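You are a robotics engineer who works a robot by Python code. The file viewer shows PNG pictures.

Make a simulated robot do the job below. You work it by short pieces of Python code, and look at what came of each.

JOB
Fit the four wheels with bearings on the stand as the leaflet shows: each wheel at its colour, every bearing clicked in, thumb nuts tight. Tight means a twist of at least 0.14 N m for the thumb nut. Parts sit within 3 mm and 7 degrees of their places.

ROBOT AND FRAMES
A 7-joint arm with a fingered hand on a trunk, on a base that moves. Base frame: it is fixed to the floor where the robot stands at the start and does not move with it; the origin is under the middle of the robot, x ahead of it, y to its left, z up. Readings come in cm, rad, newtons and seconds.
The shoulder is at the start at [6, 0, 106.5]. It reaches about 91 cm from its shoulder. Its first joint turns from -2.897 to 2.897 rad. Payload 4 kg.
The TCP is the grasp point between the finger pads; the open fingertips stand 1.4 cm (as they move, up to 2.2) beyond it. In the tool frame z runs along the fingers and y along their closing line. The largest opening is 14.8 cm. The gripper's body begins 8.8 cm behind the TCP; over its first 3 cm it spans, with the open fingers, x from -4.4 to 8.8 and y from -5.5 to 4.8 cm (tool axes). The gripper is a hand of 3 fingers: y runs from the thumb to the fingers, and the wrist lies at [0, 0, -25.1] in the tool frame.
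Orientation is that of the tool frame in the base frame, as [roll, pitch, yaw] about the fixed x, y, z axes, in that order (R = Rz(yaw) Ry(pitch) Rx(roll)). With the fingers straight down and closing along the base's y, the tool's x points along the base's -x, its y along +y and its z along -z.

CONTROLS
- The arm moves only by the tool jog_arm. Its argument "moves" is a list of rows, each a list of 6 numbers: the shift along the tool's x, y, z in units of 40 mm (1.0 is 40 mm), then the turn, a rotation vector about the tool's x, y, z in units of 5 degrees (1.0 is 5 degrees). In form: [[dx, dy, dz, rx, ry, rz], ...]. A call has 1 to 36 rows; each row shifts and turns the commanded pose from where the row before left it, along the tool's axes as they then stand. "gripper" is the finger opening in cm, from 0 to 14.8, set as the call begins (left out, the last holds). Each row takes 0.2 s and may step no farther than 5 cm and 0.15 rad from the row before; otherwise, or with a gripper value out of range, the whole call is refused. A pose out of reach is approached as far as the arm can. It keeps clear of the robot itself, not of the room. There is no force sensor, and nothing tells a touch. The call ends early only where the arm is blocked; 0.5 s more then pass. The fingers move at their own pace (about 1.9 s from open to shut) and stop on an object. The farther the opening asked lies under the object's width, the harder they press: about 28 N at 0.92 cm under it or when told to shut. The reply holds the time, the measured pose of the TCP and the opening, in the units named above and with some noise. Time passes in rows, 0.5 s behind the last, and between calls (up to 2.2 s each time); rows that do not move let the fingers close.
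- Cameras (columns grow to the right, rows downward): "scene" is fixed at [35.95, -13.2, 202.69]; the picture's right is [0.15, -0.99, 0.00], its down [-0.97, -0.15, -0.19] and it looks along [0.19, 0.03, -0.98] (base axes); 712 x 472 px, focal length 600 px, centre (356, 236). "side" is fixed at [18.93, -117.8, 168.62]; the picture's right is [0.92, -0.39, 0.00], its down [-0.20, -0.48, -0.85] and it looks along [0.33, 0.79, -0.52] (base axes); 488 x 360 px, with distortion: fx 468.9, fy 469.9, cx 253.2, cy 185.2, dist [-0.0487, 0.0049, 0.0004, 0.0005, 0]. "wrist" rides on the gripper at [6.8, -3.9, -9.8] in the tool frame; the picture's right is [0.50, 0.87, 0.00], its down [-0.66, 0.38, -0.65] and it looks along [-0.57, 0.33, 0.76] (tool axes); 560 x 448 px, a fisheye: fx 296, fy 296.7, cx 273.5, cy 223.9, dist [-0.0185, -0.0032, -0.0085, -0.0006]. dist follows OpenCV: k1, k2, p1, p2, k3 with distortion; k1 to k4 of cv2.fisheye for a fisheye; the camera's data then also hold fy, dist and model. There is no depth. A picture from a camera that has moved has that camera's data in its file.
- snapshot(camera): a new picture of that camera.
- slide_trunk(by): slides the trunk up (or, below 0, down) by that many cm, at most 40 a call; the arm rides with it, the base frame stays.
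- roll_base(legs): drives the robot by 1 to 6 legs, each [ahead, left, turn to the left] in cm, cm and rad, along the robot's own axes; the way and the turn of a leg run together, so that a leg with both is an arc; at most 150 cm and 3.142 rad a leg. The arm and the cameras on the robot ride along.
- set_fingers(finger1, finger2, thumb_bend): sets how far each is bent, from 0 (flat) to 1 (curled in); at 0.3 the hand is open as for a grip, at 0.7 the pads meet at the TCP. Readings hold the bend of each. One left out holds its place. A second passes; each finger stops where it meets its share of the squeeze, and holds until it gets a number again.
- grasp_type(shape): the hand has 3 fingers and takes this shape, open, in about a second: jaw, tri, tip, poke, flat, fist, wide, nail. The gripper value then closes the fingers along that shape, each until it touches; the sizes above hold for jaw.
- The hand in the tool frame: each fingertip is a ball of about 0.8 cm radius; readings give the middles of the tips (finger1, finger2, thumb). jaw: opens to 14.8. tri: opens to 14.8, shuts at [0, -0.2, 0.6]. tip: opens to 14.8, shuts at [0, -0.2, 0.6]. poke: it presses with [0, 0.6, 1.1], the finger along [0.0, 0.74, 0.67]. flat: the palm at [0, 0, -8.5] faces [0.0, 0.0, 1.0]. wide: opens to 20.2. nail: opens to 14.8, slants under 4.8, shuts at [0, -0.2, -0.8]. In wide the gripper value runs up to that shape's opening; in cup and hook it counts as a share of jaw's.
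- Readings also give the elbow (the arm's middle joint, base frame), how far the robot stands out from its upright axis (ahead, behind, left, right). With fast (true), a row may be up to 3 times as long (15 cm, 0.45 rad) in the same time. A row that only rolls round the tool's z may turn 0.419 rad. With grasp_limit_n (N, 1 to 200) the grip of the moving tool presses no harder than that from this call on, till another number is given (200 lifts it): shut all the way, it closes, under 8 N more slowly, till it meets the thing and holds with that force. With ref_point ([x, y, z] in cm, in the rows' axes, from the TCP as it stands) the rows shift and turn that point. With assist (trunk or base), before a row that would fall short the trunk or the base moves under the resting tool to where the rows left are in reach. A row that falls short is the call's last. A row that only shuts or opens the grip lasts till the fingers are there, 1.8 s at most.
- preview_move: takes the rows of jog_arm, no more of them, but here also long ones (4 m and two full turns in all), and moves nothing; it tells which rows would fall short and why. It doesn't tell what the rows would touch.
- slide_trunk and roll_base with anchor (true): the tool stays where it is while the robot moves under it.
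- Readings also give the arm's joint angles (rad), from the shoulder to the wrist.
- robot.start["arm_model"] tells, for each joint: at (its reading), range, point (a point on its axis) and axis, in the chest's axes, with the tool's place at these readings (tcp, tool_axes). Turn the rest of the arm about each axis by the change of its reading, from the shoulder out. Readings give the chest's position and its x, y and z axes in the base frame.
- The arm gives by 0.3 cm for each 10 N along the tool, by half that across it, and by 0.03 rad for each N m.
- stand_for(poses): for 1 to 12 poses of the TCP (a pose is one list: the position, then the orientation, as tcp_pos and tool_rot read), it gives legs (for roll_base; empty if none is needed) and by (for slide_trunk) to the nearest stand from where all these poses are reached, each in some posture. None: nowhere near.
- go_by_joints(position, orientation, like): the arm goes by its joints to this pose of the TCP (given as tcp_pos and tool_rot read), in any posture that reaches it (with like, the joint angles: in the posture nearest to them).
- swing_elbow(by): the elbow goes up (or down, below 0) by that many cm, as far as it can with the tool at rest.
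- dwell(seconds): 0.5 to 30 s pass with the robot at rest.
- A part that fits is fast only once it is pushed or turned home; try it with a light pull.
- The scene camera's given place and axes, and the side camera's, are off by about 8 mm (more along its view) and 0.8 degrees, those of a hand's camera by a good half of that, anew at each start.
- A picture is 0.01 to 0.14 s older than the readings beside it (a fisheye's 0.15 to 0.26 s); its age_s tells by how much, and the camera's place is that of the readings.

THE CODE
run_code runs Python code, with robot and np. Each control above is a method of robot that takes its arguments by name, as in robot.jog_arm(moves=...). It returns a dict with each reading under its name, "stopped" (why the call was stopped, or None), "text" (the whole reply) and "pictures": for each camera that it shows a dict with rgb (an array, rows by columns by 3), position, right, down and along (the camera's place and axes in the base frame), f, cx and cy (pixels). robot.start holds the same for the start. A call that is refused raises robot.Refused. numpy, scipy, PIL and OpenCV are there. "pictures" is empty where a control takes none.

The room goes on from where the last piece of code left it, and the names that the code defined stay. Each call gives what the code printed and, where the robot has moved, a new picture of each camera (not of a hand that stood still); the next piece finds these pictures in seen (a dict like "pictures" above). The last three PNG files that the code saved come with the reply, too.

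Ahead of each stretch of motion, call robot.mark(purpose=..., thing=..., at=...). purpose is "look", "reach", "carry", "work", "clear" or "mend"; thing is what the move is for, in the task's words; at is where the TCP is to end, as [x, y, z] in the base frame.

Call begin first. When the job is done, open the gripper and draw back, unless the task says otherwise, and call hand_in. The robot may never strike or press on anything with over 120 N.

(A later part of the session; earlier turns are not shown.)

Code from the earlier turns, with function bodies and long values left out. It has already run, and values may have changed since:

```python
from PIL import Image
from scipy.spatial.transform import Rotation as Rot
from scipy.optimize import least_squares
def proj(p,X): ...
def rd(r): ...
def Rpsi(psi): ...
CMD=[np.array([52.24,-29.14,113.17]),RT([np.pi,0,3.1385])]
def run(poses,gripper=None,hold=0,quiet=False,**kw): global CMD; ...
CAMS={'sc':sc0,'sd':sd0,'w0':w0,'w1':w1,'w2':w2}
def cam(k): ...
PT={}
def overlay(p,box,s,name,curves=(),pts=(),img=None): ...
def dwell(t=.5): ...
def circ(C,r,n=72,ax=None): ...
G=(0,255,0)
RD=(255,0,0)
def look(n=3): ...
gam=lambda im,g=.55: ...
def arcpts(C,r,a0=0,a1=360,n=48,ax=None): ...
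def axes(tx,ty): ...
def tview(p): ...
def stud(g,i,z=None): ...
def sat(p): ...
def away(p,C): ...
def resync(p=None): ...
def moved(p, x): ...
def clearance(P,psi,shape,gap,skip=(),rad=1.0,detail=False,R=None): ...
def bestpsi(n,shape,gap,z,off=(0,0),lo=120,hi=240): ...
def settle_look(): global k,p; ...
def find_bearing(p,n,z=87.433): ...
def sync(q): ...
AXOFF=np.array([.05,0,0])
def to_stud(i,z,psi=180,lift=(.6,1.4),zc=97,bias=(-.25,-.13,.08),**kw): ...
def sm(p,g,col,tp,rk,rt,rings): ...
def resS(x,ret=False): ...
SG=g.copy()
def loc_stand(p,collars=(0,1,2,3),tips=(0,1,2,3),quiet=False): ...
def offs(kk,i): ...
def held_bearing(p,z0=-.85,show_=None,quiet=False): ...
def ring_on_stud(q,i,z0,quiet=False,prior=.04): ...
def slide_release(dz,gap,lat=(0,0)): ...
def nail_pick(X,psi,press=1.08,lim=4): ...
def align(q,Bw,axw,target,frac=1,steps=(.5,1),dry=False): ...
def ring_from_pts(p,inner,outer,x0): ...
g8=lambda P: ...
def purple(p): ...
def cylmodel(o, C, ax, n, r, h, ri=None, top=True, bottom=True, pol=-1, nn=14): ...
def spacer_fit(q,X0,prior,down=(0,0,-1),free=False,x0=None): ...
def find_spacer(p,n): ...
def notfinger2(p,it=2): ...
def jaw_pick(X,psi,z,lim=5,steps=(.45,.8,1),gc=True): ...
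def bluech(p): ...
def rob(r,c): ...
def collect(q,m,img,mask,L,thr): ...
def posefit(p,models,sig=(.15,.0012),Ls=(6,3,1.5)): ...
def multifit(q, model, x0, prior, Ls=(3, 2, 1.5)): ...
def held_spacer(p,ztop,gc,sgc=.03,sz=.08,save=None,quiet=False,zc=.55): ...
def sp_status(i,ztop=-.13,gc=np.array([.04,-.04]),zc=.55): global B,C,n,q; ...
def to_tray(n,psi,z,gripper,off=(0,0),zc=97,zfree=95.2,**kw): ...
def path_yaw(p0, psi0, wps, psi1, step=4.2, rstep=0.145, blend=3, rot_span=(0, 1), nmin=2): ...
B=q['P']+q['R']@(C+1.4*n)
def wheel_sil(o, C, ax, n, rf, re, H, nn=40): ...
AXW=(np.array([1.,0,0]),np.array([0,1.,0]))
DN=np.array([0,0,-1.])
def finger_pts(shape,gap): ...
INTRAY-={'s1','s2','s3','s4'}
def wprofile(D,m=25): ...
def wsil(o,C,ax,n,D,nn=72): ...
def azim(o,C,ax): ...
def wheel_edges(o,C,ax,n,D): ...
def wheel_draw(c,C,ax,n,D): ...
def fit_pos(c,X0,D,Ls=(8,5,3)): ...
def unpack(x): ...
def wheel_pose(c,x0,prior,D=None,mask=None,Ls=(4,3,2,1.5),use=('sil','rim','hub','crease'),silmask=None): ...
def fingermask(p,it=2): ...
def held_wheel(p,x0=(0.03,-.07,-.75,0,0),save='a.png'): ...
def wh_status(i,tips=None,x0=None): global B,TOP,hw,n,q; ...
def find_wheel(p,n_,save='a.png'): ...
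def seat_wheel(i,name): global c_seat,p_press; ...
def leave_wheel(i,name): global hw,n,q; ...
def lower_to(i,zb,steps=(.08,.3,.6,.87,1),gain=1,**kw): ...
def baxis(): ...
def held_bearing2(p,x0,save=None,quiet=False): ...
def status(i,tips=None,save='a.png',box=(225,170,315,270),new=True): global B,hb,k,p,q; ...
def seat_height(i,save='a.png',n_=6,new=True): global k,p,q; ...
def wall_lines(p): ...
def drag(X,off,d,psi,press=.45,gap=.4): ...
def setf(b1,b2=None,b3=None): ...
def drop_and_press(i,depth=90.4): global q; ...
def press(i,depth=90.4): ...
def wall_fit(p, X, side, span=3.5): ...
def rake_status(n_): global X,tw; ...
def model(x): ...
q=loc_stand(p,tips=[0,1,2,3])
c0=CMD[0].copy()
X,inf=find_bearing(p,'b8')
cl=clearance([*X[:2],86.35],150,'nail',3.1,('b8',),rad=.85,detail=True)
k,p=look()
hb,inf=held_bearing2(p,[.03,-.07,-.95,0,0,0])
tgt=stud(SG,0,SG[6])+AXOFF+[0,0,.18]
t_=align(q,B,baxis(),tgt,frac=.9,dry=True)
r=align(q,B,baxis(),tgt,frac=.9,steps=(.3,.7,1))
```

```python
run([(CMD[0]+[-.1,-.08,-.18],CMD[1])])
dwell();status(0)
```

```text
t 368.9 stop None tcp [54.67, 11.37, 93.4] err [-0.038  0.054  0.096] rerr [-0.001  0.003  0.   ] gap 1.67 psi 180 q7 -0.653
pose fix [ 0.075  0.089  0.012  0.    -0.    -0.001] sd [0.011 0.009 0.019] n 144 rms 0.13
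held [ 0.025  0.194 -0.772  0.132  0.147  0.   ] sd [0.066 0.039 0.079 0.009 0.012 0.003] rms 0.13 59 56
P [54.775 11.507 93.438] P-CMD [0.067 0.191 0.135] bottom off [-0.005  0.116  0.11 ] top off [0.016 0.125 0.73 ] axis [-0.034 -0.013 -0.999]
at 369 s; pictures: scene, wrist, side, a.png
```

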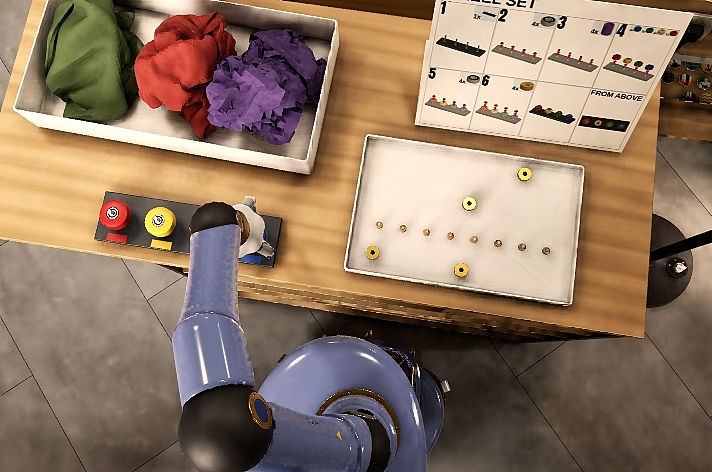

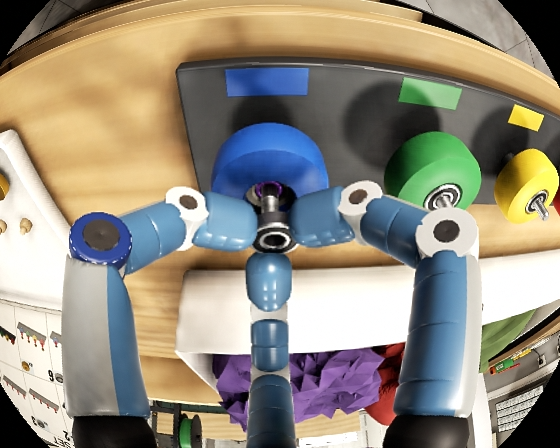

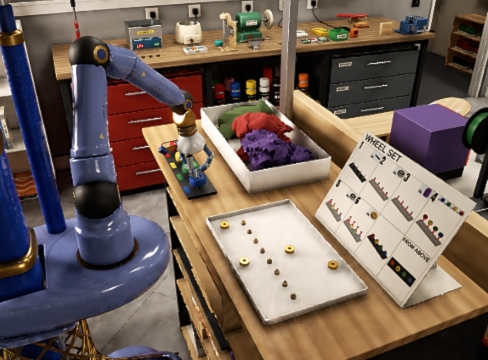

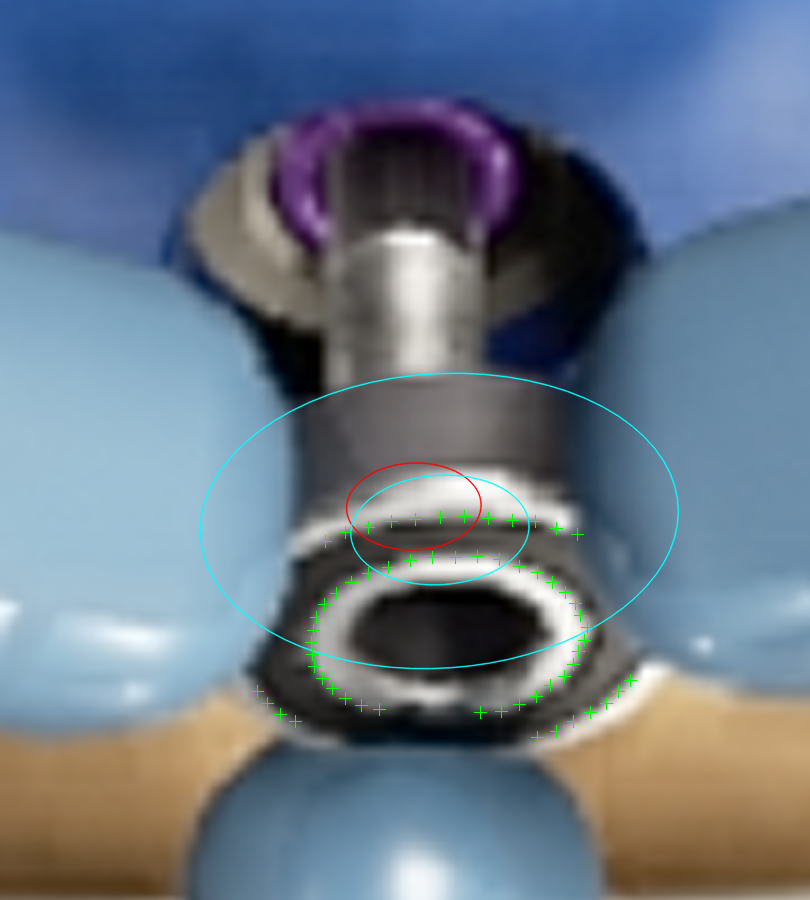

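```python
c0=CMD[0]+[-.01,-.09,0]
run([(c0-[0,0,d_],CMD[1]) for d_ in(0,.15,.4,.75,1.1)])
dwell();status(0)
```

```text
t 370.6 stop None tcp [54.79, 11.37, 92.48] err [0.092 0.144 0.276] rerr [-0.001 -0.003 -0.002] gap 1.67 psi 180 q7 -0.667
pose fix [ 0.073  0.063  0.021  0.    -0.    -0.   ] sd [0.01  0.008 0.018] n 133 rms 0.16
held [ 0.062  0.169 -0.814  0.134  0.154 -0.002] sd [0.062 0.037 0.075 0.009 0.012 0.003] rms 0.17 63 55
P [54.839 11.436 92.454] P-CMD [0.141 0.209 0.251] bottom off [ 0.002  0.041 -0.84 ] top off [ 0.023  0.049 -0.221] axis [-0.034 -0.012 -0.999]
at 371 s; pictures: scene, wrist, side, a.png
```

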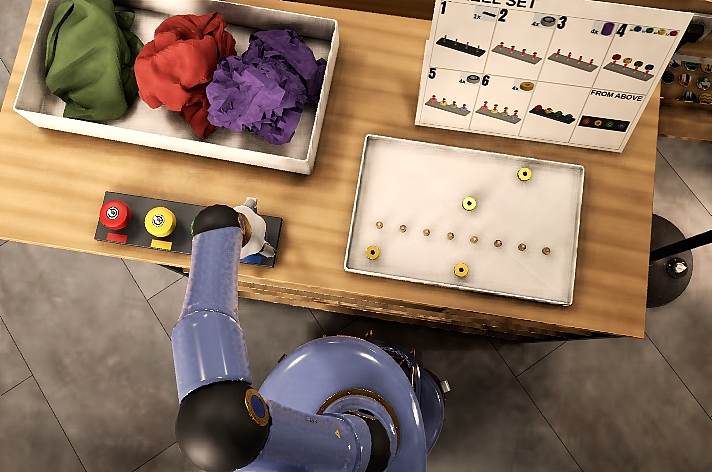

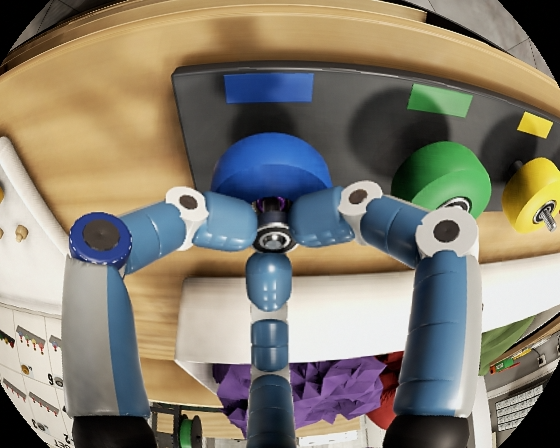

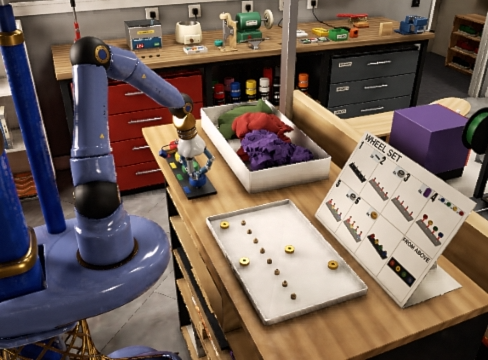

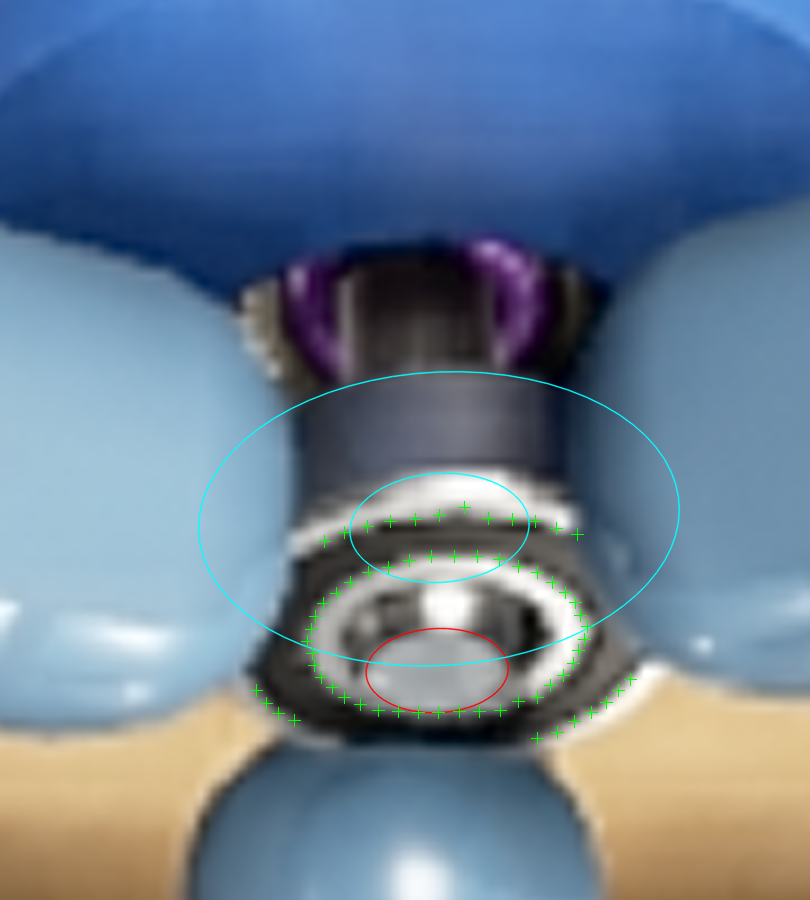

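```python
CMD[0]=q['P'].copy()
drop_and_press(0)
```

```text
t 372.3 stop None tcp [54.78, 11.37, 92.49] err [-0.059 -0.066  0.036] rerr [-0.001 -0.003 -0.002] gap 2.63 psi 180 q7 -0.667
t 373.4 stop None tcp [54.68, 11.32, 92.4] err [-0.091 -0.252  0.   ] rerr [-0.002  0.004 -0.003] gap 2.64 psi 180 q7 -0.752
P [54.776 11.566 92.37 ] P-CMD [ 0.006 -0.007 -0.03 ] wheel [ 0.114  0.006 91.854] [-0.     0.019] [46, 14] bearing [ 0.126  0.024 92.101] n 74 70 proud 0.246
t 376.3 stop None tcp [54.71, 11.36, 91.34] err [-0.056 -0.217  0.925] rerr [ 0.002 -0.004 -0.004] gap 1.56 psi 180 q7 -0.782
[[1.13, 0.59, -1.17], [-1.1, 0.59, -1.1], [0.01, -1.19, -1.17]]
t 377.4 stop None tcp [54.66, 11.41, 92.42] err [-0.106 -0.167 -0.18 ] rerr [-0.002  0.001 -0.003] gap 2.99 psi 180 q7 -0.754
P [54.701 11.51  92.523] P-CMD [-0.065 -0.067 -0.077] wheel [ 0.093 -0.037 91.888] [-0.001  0.009] [47, 15] bearing [ 0.089 -0.038 91.989] n 74 69 proud 0.101
at 378 s; pictures: scene, wrist, side, b.png, a.png
```

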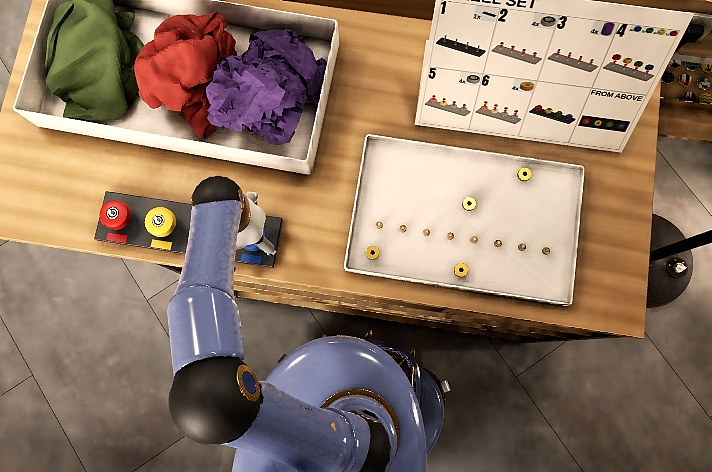

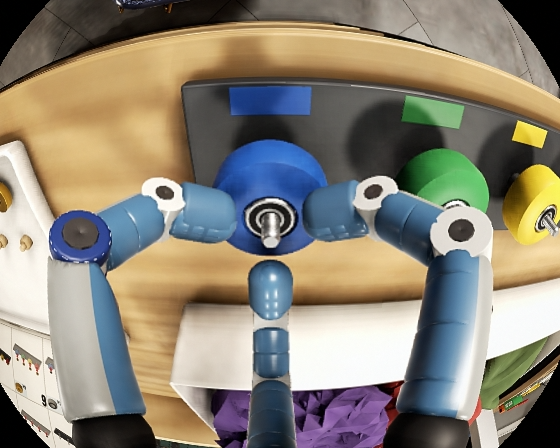

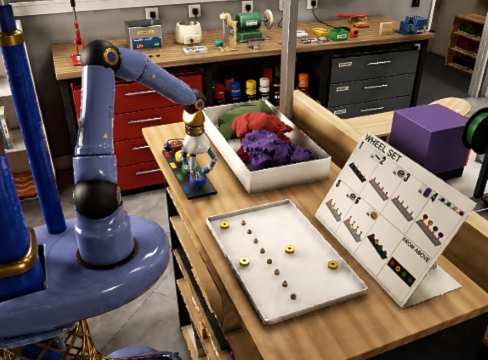

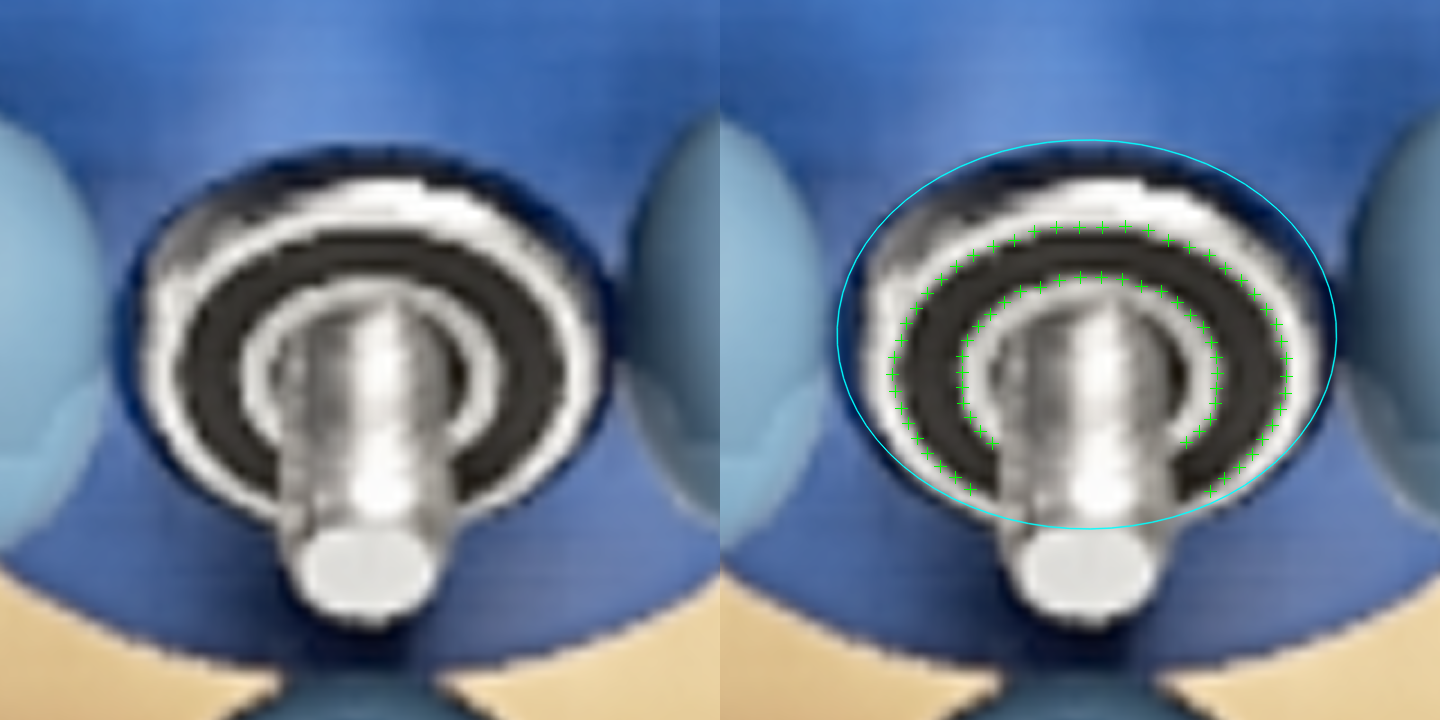

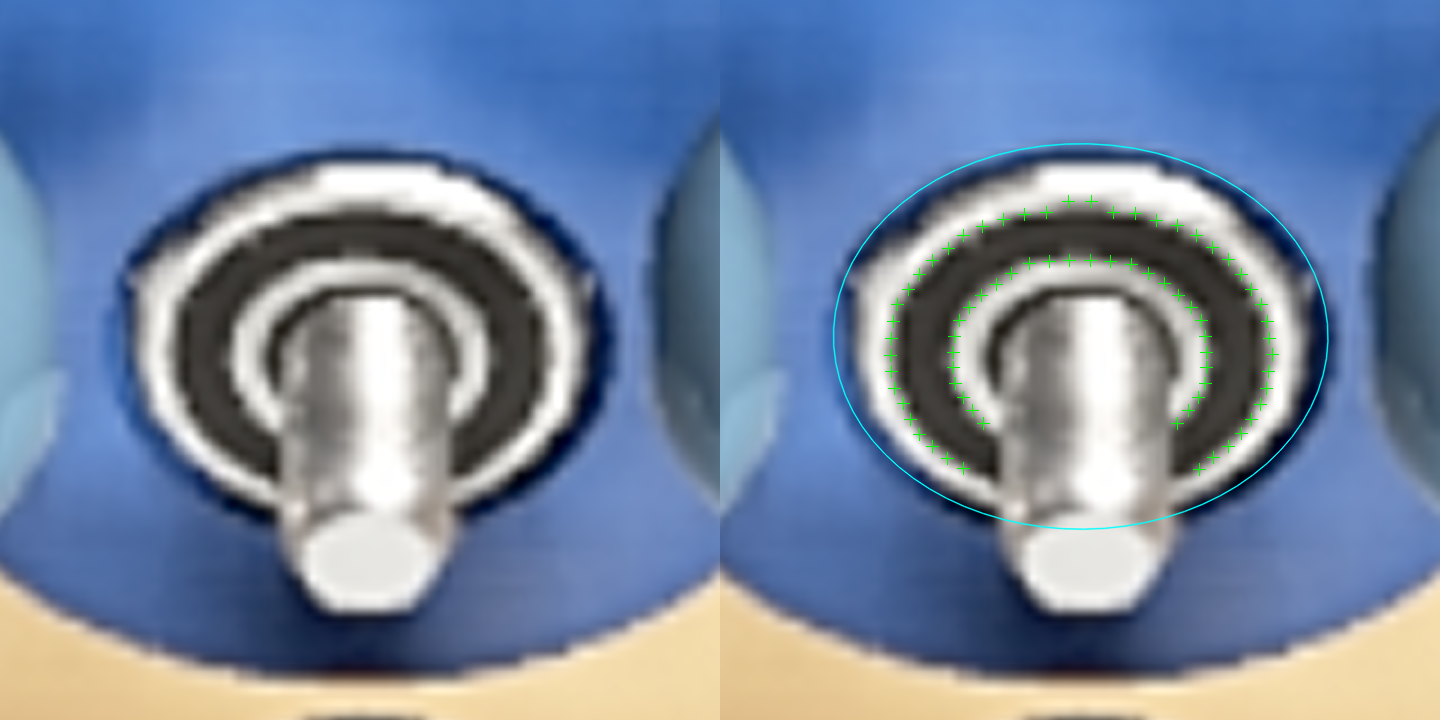

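```python
for n_ in('n1','n2','n3','n4'): print(n_,[(s_,round(float(clearance([*PT[n_][:2],88.2],s_,'jaw',3.8,(n_,),rad=.85)[0]),2)) for s_ in range(120,241,15)])
CMD[0]=(CMD[0]+q['P'])/2
c0=CMD[0].copy()
run([(c0+[0,0,z_],CMD[1]) for z_ in(1.0,2.8,3.8,4.1)])
robot.mark(purpose='reach',thing='thumb nut',at=[55.39,-11.89,88.2])
r=robot.grasp_type(shape='jaw');print(r['shape'],r['finger_gap'])
r=to_tray('n1',180,91.0,3.8,off=(0,0))
k,p=look(5)
u=proj(p,PT['n1'])[0].astype(int);overlay(p,(u[0]-50,u[1]-50,u[0]+50,u[1]+45),10,'a.png',img=gam(p['rgbf'],.7),curves=[(proj(p,circ(PT['n1'],r_)),RD) for r_ in(.43,1.3)]);
```

```text
n1 [(120, -0.25), (135, -0.16), (150, 0.13), (165, 0.47), (180, 0.55), (195, 0.62), (210, 0.13), (225, -0.16), (240, -0.25)]
n2 [(120, -0.85), (135, -0.74), (150, -0.53), (165, -0.06), (180, 0.59), (195, -0.06), (210, -0.53), (225, -0.74), (240, -0.85)]
n3 [(120, 2.32), (135, 2.03), (150, 2.36), (165, 3.06), (180, 3.75), (195, 2.96), (210, 2.41), (225, 2.39), (240, 2.32)]
n4 [(120, 0.57), (135, -0.07), (150, -0.55), (165, -0.76), (180, -0.85), (195, -0.76), (210, -0.55), (225, -0.07), (240, 0.57)]
t 378.9 stop None tcp [54.58, 11.6, 96.83] err [-0.154  0.056  0.169] rerr [-0.002  0.001 -0.003] gap 3.03 psi 180 q7 -0.688
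jaw 14.35
t 382.2 stop None tcp [55.29, -11.84, 90.94] err [-0.095  0.046 -0.06 ] rerr [-0.001  0.003 -0.003] gap 3.96 psi 180 q7 -1.344
at 382 s; pictures: scene, wrist, side, a.png
```

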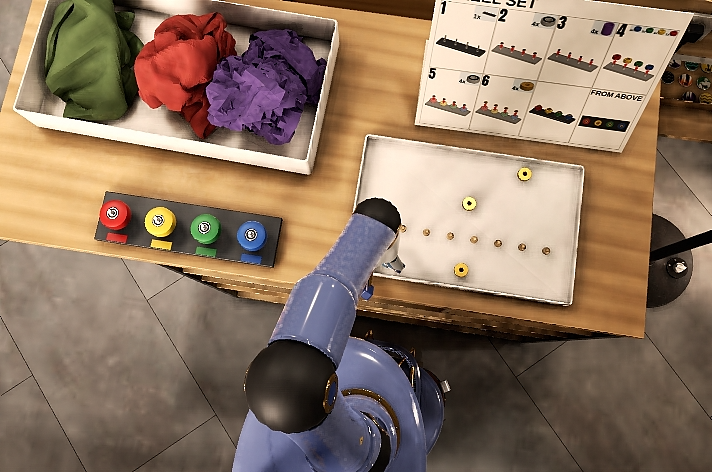

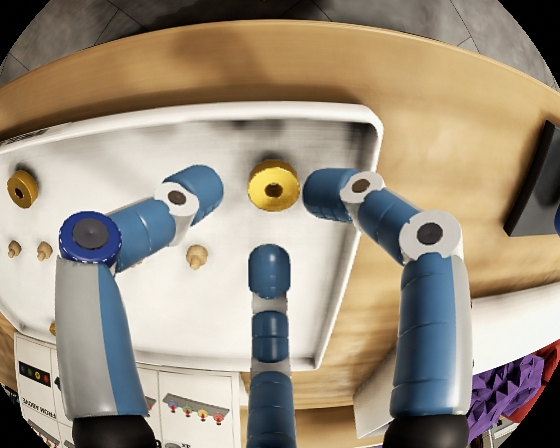

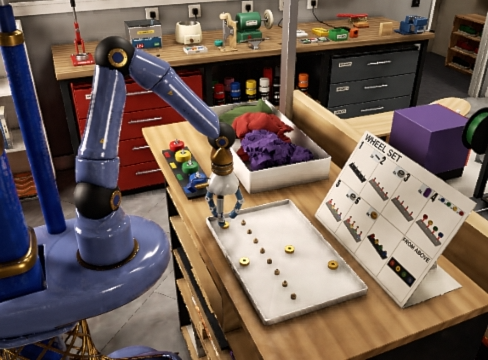

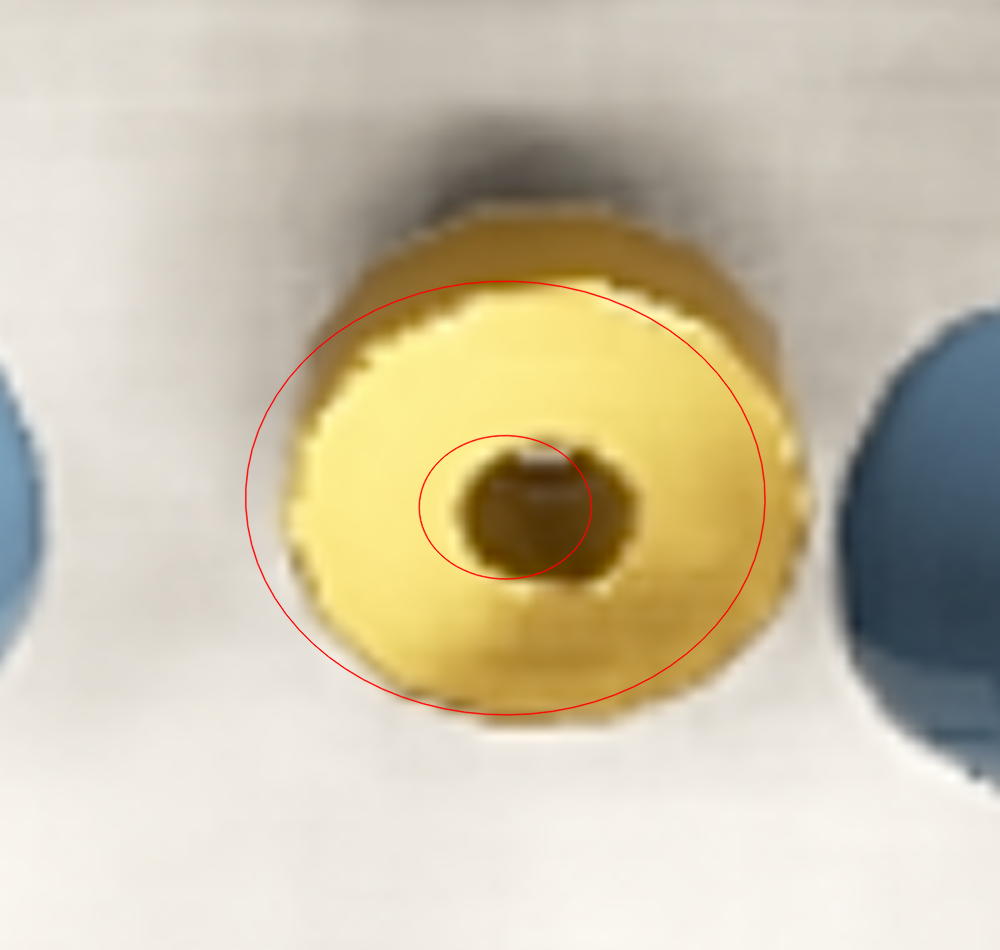

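```python
def nut_edges(o,C,ax,n,D):
    a=azim(o,C,ax)
    return dict(far=[(arcpts(C+D['c']*n,D['R'],a-95,a+95,30,ax),0)],near=[(arcpts(C,D['Rt'],a+105,a+255,22,ax),0)],hole=[(arcpts(C,D['rh'],n=28,ax=ax),0)],bot=[(arcpts(C+D['h']*n,D['Rb'],a+112,a+248,22,ax),0)])
ND=dict(R=1.3,Rt=1.27,Rb=1.3,rh=.43,h=.88,c=0.02)
NP={'far':(6,.5),'near':(5,.6),'hole':(8,.4),'bot':(6,.5)}
VN=[(k,'n1'),('w50','n2'),('w53','n2'),('w45','n4'),('w34','n3'),('w4','n3'),('w18','n4')]
for kk in CAMS:
    if kk[0]=='w' and int(kk[1:])>53:
        c=cam(kk)
        for n_ in('n2','n3','n4'):
            u=proj(c,PT[n_])[0]
            if np.linalg.norm(c['position']-PT[n_])<15 and 60<u[0]<500 and 40<u[1]<160: print(kk,n_,u.round(),round(np.linalg.norm(c['position']-PT[n_]),1))
ims=[]
for kk,n_ in VN:
    c=cam(kk);u=proj(c,PT[n_])[0].astype(int);ims.append(overlay(c,(u[0]-45,u[1]-45,u[0]+45,u[1]+45),4,None,img=gam(c['rgbf'],.7)))
ims.append(ims[0]*0)
Image.fromarray(np.vstack([np.hstack(ims[:4]),np.hstack(ims[4:])])).save('a.png')
```

```text
w67 n2 [416.  65.] 14.1
w68 n2 [441.  85.] 12.1
w82 n2 [ 98. 136.] 12.6
w89 n3 [130. 118.] 12.3
w90 n3 [ 96. 135.] 10.0
w91 n3 [ 96. 135.] 10.0
w121 n4 [431. 152.] 13.6
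at 382 s; pictures: a.png
```

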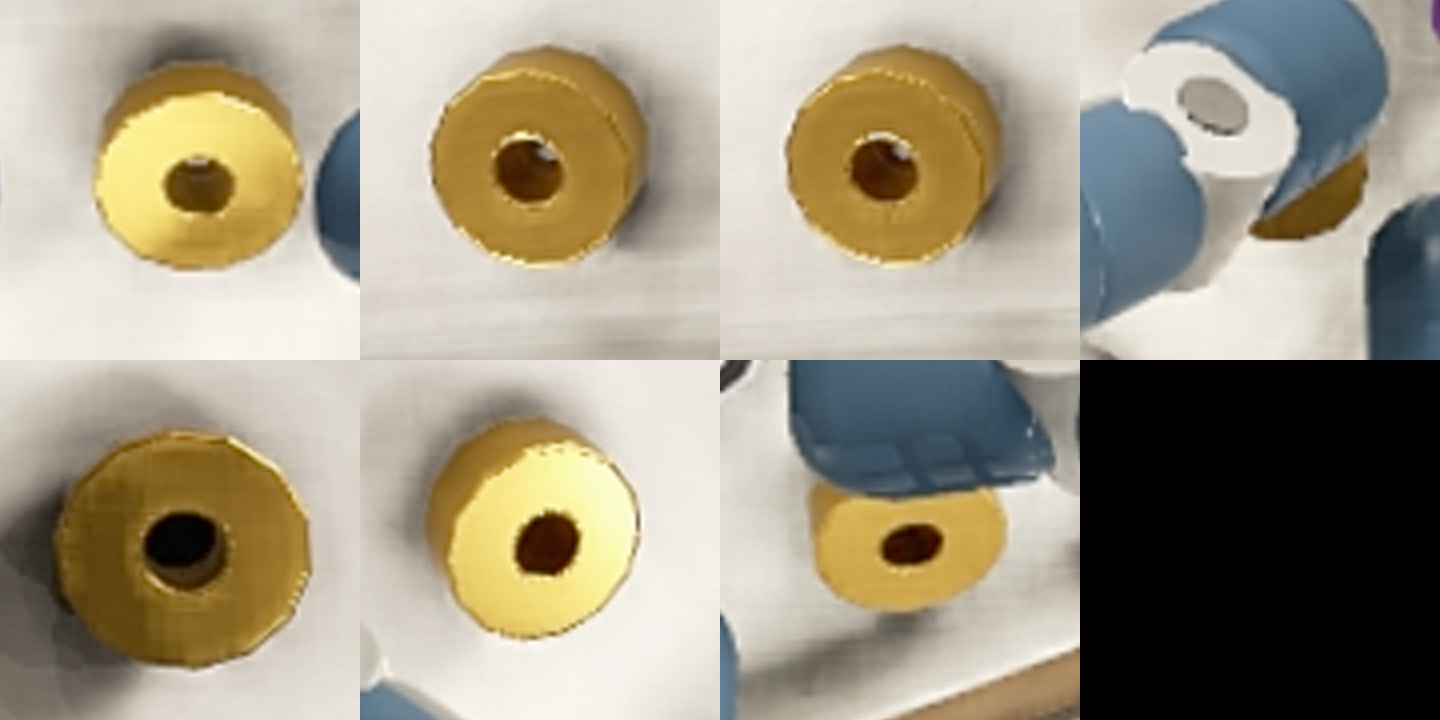

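```python
VN=[(k,'n1'),('w50','n2'),('w4','n3'),('w90','n3'),('w68','n2'),('w121','n4')]
CN=[cam(a) for a,b in VN]
def yel(c): a=c['rgbf'];return (a[...,0]+a[...,1])/2-a[...,2]
def nut_fit(c,x0,prior,D=None,Ls=(6,4,2.5,1.5),mask=None,use=('far','near','hole','bot')):
    D=D or ND;sgn=1 if c['along'][2]>0 else -1
    def model(x):
        ax,n=axes(x[3],x[4]);e=nut_edges(c['position'],x[:3],ax,n*sgn,D)
        return [(e[nm],c['rgbf'],mask,*NP[nm]) for nm in use]
    return multifit(c,model,x0,prior,Ls=Ls)
X0=[nut_fit(c,np.r_[PT[b],0,0],lambda x:[(x[2]-88.02)/.01,x[3]/.001,x[4]/.001],mask=fingermask(c),use=('far','hole'))[0][:3] for c,(a,b) in zip(CN,VN)]
keys=['R','Rt','Rb','rh','h'];x=np.r_[[ND[k_] for k_ in keys],np.concatenate(X0)];x00=x.copy()
def unpack(x):
    D=dict(ND);D.update(zip(keys,x[:len(keys)]));return D,x[len(keys):].reshape(-1,3)
for L in(3,2,1.5):
    D,Xs=unpack(x);col=[]
    for c,X in zip(CN,Xs):
        e=nut_edges(c['position'],X,AXW,DN,D);col.append([collect(c,e[nm],c['rgbf'],fingermask(c),L,NP[nm][0]) for nm in NP])
    def f(x):
        D,Xs=unpack(x);out=[]
        for c,X,cl in zip(CN,Xs,col):
            e=nut_edges(c['position'],X,AXW,DN,D)
            for nm,(X_,E,nr,ok) in zip(NP,cl): out.append(rob((((proj(c,e[nm][0][0][0])-E)*nr).sum(1)/NP[nm][1])[ok],1.5))
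            out.append([(X[2]-88.0)/.07])
        out.append((x[:len(keys)]-x00[:len(keys)])/.2);out.append([(x[0]-x[2])/.02])
        return np.concatenate(out)
    x=least_squares(f,x,diff_step=1e-5).x
D,Xs=unpack(x);ND={k_:float(v) for k_,v in D.items()};print(ND,Xs)
def nut_draw(c,C,ax,n,D):
    e=nut_edges(c['position'],C,ax,n,D);return [(proj(c,v[0][0][0]),RD) for v in e.values()]
ims=[]
for c,X in zip(CN,Xs):
    u=proj(c,X)[0].astype(int);ims.append(overlay(c,(u[0]-48,u[1]-48,u[0]+48,u[1]+48),5,None,img=gam(c['rgbf'],.7),curves=nut_draw(c,X,AXW,DN,ND)))
Image.fromarray(np.vstack([np.hstack(ims[:3]),np.hstack(ims[3:])])).save('a.png');print(p['P'])
```

```text
{'R': 1.3363401637556587, 'Rt': 1.2998006546859118, 'Rb': 1.3277780075364427, 'rh': 0.43900454477343387, 'h': 0.8318771515668659, 'c': 0.02} [[ 55.434 -11.673  88.032]
 [ 54.828 -28.994  88.033]
 [ 67.937 -29.137  88.061]
 [ 68.11  -29.094  87.921]
 [ 54.662 -29.045  87.89 ]
 [ 75.614 -39.233  88.08 ]]
[ 55.287 -11.849  90.99 ]
at 382 s; pictures: a.png
```

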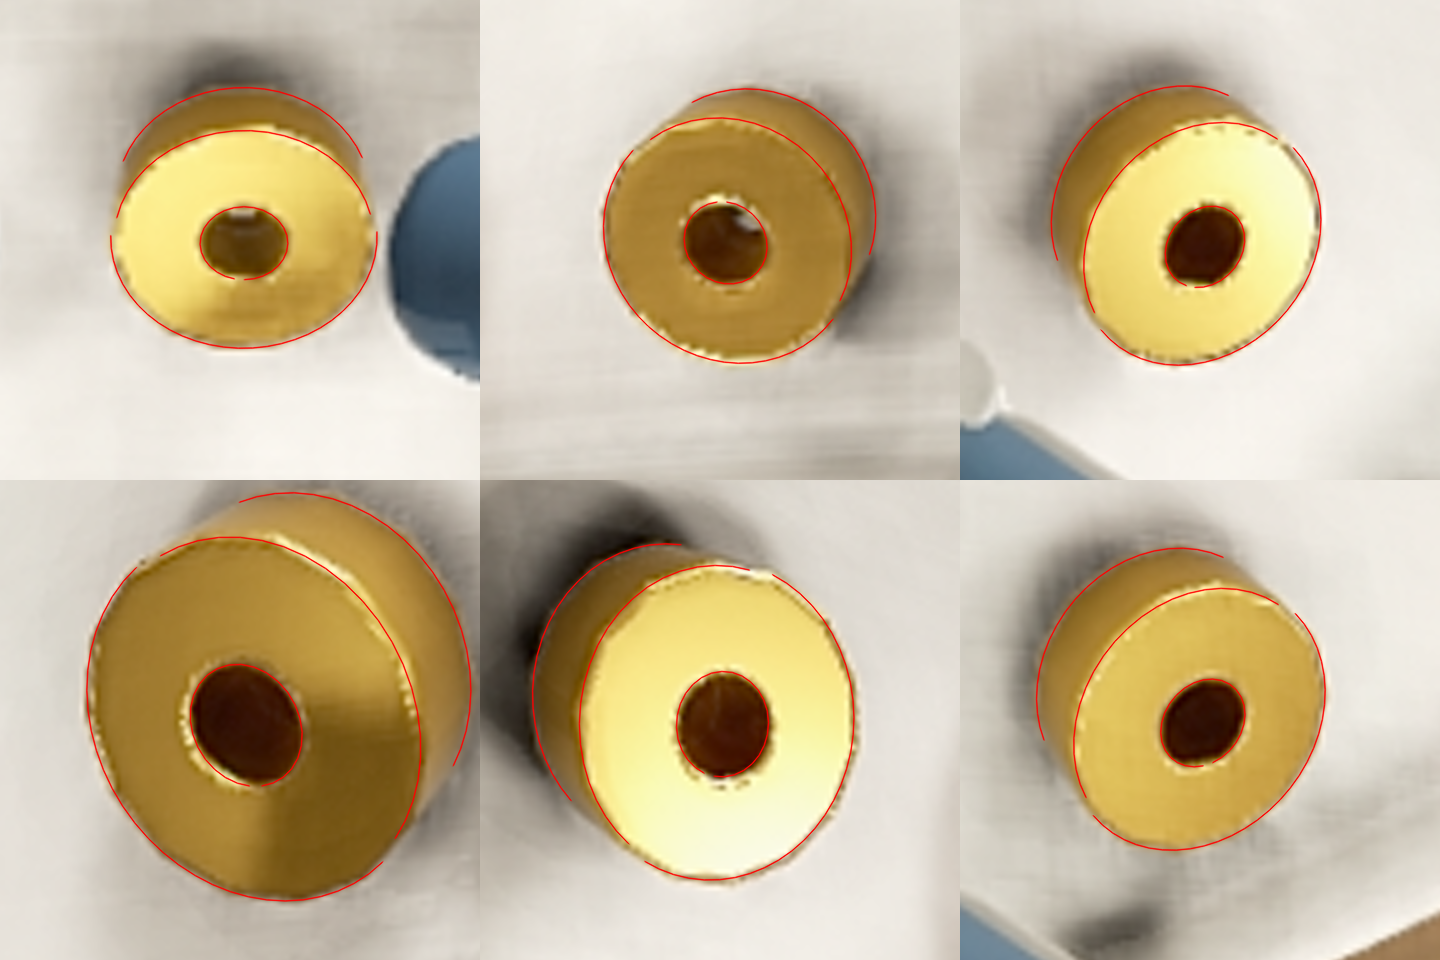

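```python
X=Xs[0];CMD[0]=(CMD[0]+p['P'])/2
r=jaw_pick(X,180,X[2]+.14,lim=10,steps=(.35,.75,.95,1),gc=False)
def held_nut(p,x0,save='a.png',sz=.15,quiet=False):
    t=tview(p);x0=np.array(x0,float)
    x,inf=nut_fit(t,x0,lambda x:np.r_[(x[:2]-x0[:2])/.2,(x[2]-x0[2])/sz,x[3:5]/.1],mask=fingermask(p))
    ax,n=axes(x[3],x[4])
    if not quiet: print('nut top',x[:3],'tilt',x[3:5],'sd',inf['sd'],inf['n'])
    if save: overlay(t,(225,165,320,265),9,save,img=gam(p['rgbf'],.7),curves=nut_draw(t,x[:3],ax,n,ND),pts=[(e,G) for e in inf['E']])
    return x,n
k,p=look();hn,n=held_nut(p,[0,-.05,.14,0,0],save='b.png')
assert 2.1<r['finger_gap']<2.8 and np.abs(hn[3:]).max()<.08
INTRAY.discard('n1')
robot.mark(purpose='carry',thing='thumb nut',at=[float(v) for v in stud(SG,0,94.8)])
off=Rpsi(180)@np.r_[hn[:2],0]
r=to_stud(0,95.5,zc=97.5,bias=(-off[0],-off[1],0))
NH=1.29
def nut_status(i,tips=None,save='a.png',new=True):
    global q,hn,n,B,TOP
    if new: settle_look()
    q=loc_stand(p,tips=[j for j in range(4) if j!=i and j not in NUTTED] if tips is None else tips)
    hn,n=held_nut(p,hn,save=save)
    TOP=q['P']+q['R']@hn[:3];B=q['P']+q['R']@(hn[:3]+NH*n)
    print('P',q['P'],'P-CMD',q['P']-CMD[0],'bottom off',B-stud(SG,i,SG[6])-AXOFF,'top',TOP-stud(SG,i,0)-AXOFF,'axis',q['R']@n)
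NUTTED=set()
nut_status(0)
```

```text
t 383.3 stop None tcp [55.36, -11.9, 88.08] err [-0.074 -0.227 -0.092] rerr [-0.004  0.002 -0.003] gap 3.79 psi 180 q7 -1.426
t 384.6 stop None tcp [55.36, -11.88, 88.09] err [-0.074 -0.207 -0.082] rerr [-0.002  0.001 -0.003] gap 2.17 psi 180 q7 -1.426
gap 2.2 [[1.79, 0.99, 0.51], [-1.54, 0.95, 0.6], [0.07, -1.81, 0.51]]
nut top [ 0.219 -0.087  0.001] tilt [ 0.014 -0.001] sd [0.023 0.014 0.034 0.012 0.011] [17, 11, 28, 12]
t 387.8 stop None tcp [54.8, 11.4, 95.47] err [-0.144 -0.108 -0.03 ] rerr [-0.004  0.002 -0.003] gap 2.19 psi 180 q7 -0.716
pose fix [ 0.037  0.05   0.016  0.    -0.001 -0.   ] sd [0.011 0.01  0.018] n 173 rms 0.13
nut top [ 0.142 -0.056  0.054] tilt [ 0.008 -0.002] sd [0.024 0.014 0.034 0.011 0.011] [17, 10, 28, 12]
P [54.808 11.408 95.458] P-CMD [-0.135 -0.1   -0.042] bottom off [-0.059 -0.125  0.627] top [-0.054 -0.112 95.405] axis [-0.004 -0.01  -1.   ]
at 388 s; pictures: scene, wrist, side, b.png, a.png
```

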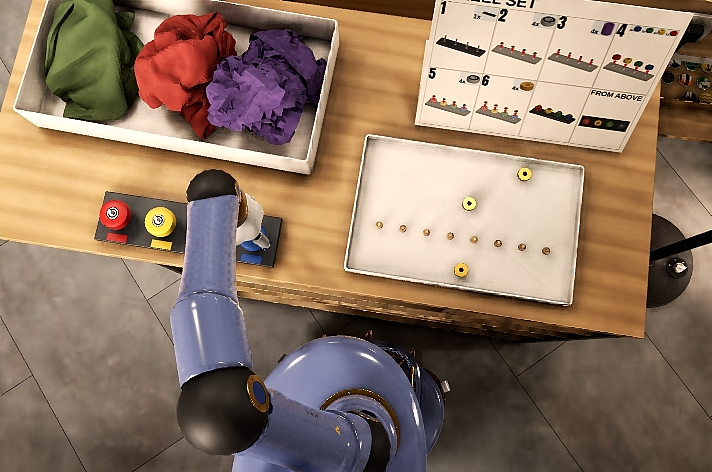

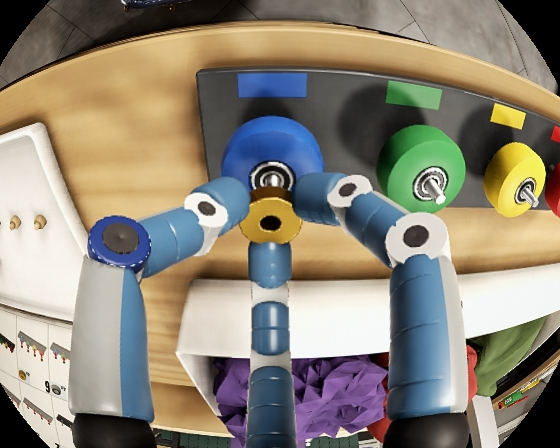

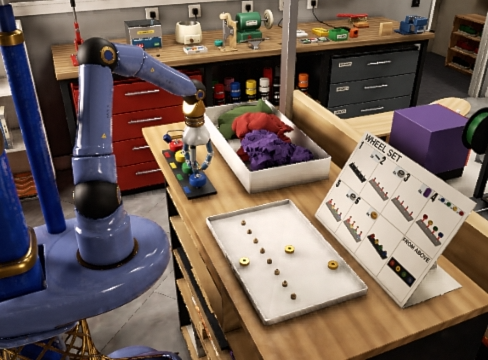

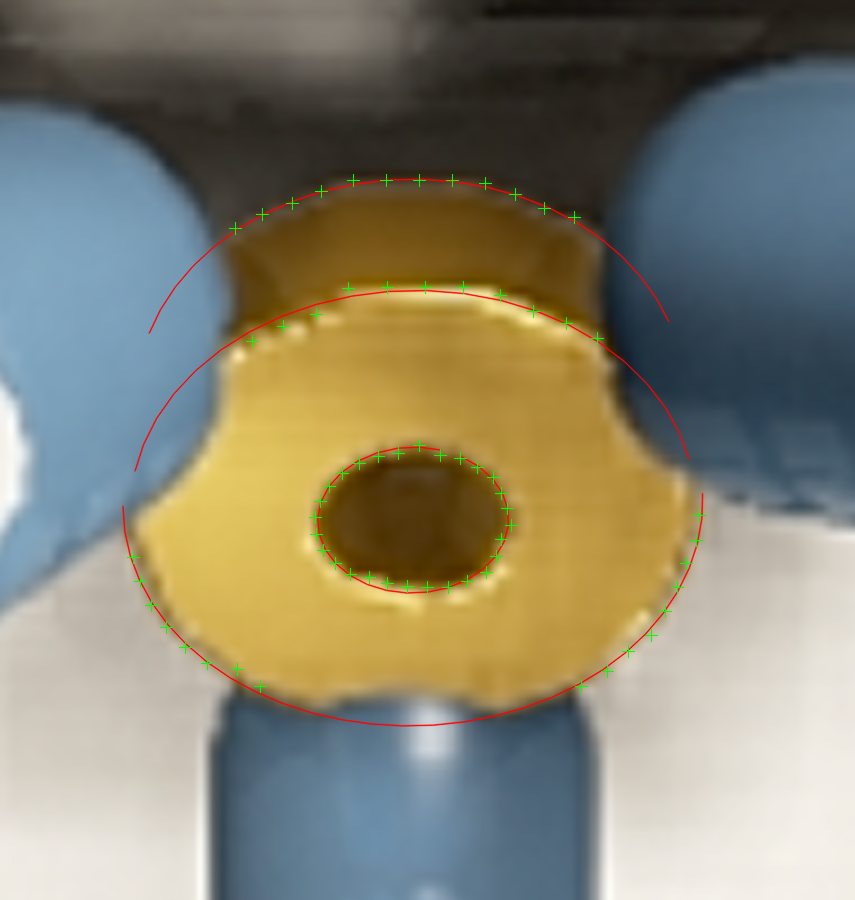

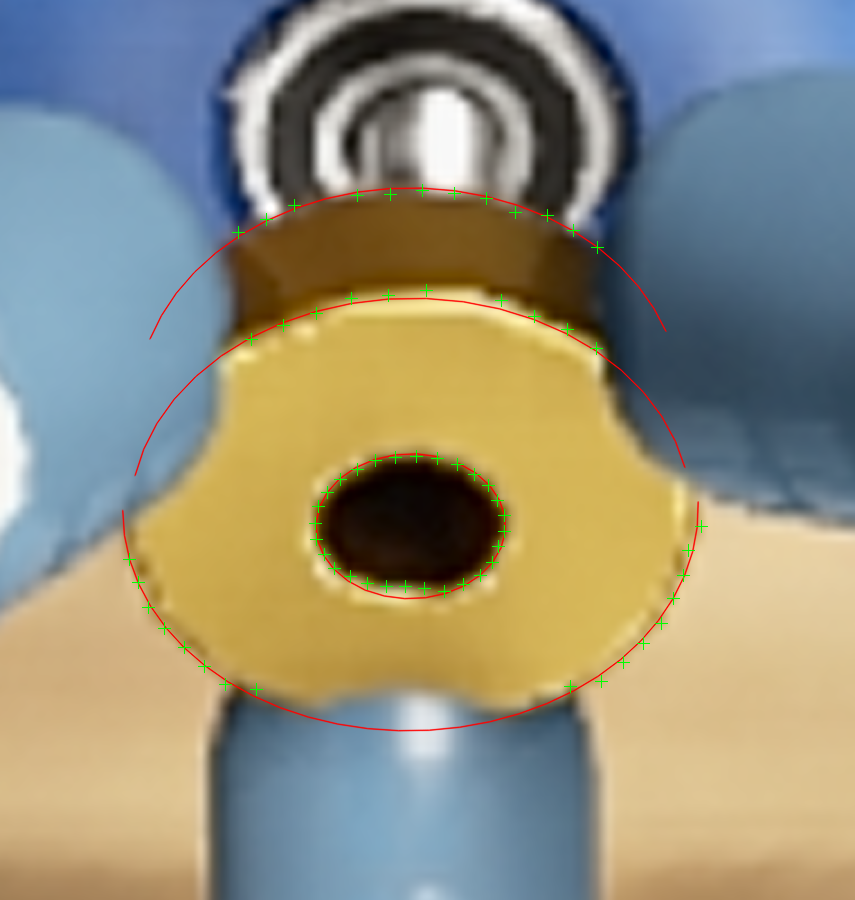

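```python
CMD[0]=q['P'].copy()
r=lower_to(0,SG[6]+.12,steps=(.6,1),gain=.8)
nut_status(0)
```

```text
t 389.0 stop None tcp [54.85, 11.45, 94.89] err [-0.005 -0.058 -0.061] rerr [-0.004  0.002 -0.003] gap 2.2 psi 180 q7 -0.724
pose fix [ 0.063  0.038  0.012 -0.    -0.001  0.   ] sd [0.011 0.01  0.017] n 172 rms 0.12
nut top [ 0.102 -0.049  0.064] tilt [0.009 0.002] sd [0.026 0.015 0.036 0.012 0.011] [17, 12, 26, 12]
P [54.914 11.584 94.888] P-CMD [ 0.059  0.076 -0.063] bottom off [0.081 0.039 0.047] top [ 0.09   0.05  94.824] axis [-0.008 -0.008 -1.   ]
at 390 s; pictures: scene, wrist, side, a.png
```

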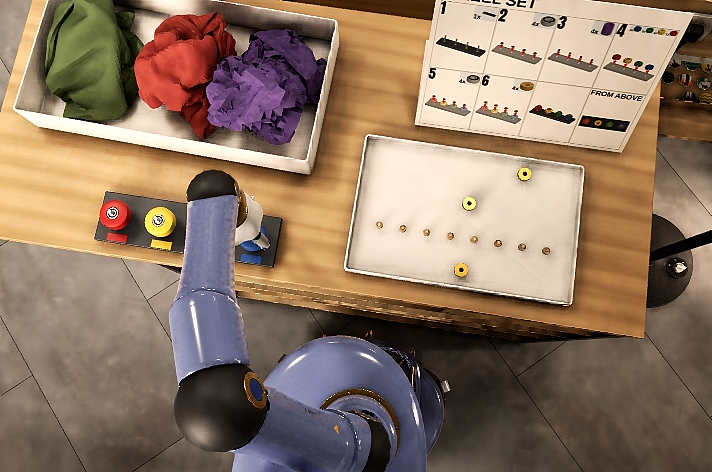

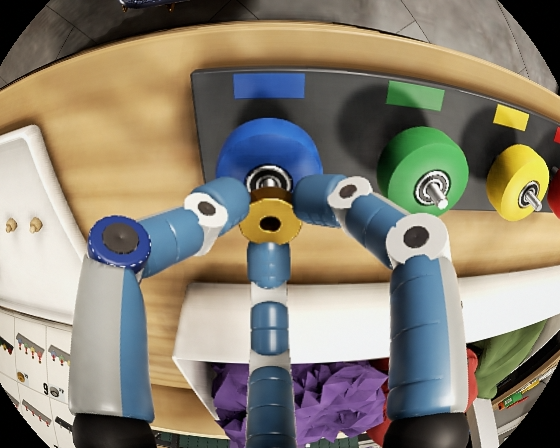

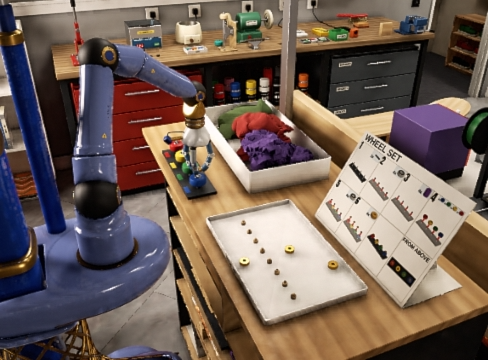

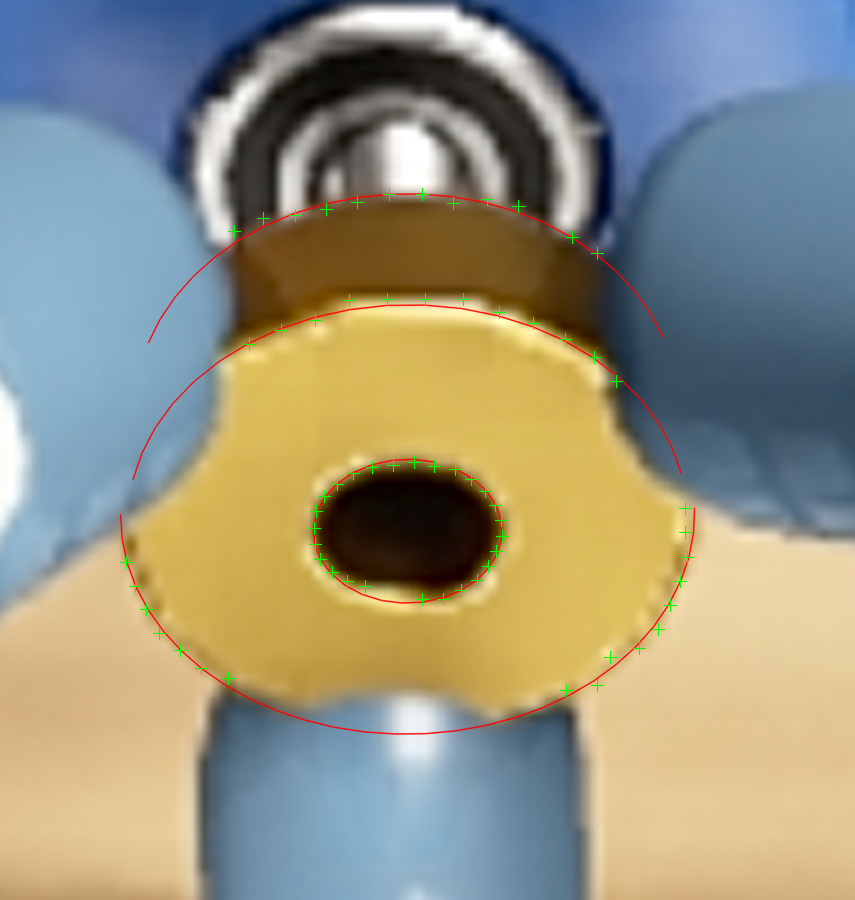

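```python
c0=CMD[0]+[-.05,-.03,0]
run([(c0-[0,0,d_],CMD[1]) for d_ in(.05,.25,.5)])
nut_status(0)
```

```text
t 390.4 stop None tcp [54.92, 11.37, 94.5] err [ 0.115 -0.108  0.049] rerr [-0.004  0.002 -0.003] gap 2.22 psi 180 q7 -0.731
pose fix [ 0.041  0.096 -0.008 -0.    -0.001 -0.   ] sd [0.01  0.01  0.017] n 172 rms 0.21
nut top [ 0.197 -0.097 -0.032] tilt [0.016 0.019] sd [0.026 0.016 0.037 0.011 0.011] [16, 11, 28, 10]
P [54.926 11.538 94.441] P-CMD [ 0.121  0.06  -0.011] bottom off [-0.036  0.003 -0.304] top [-0.003  0.01  94.473] axis [-0.025 -0.006 -1.   ]
at 391 s; pictures: scene, wrist, side, a.png
```

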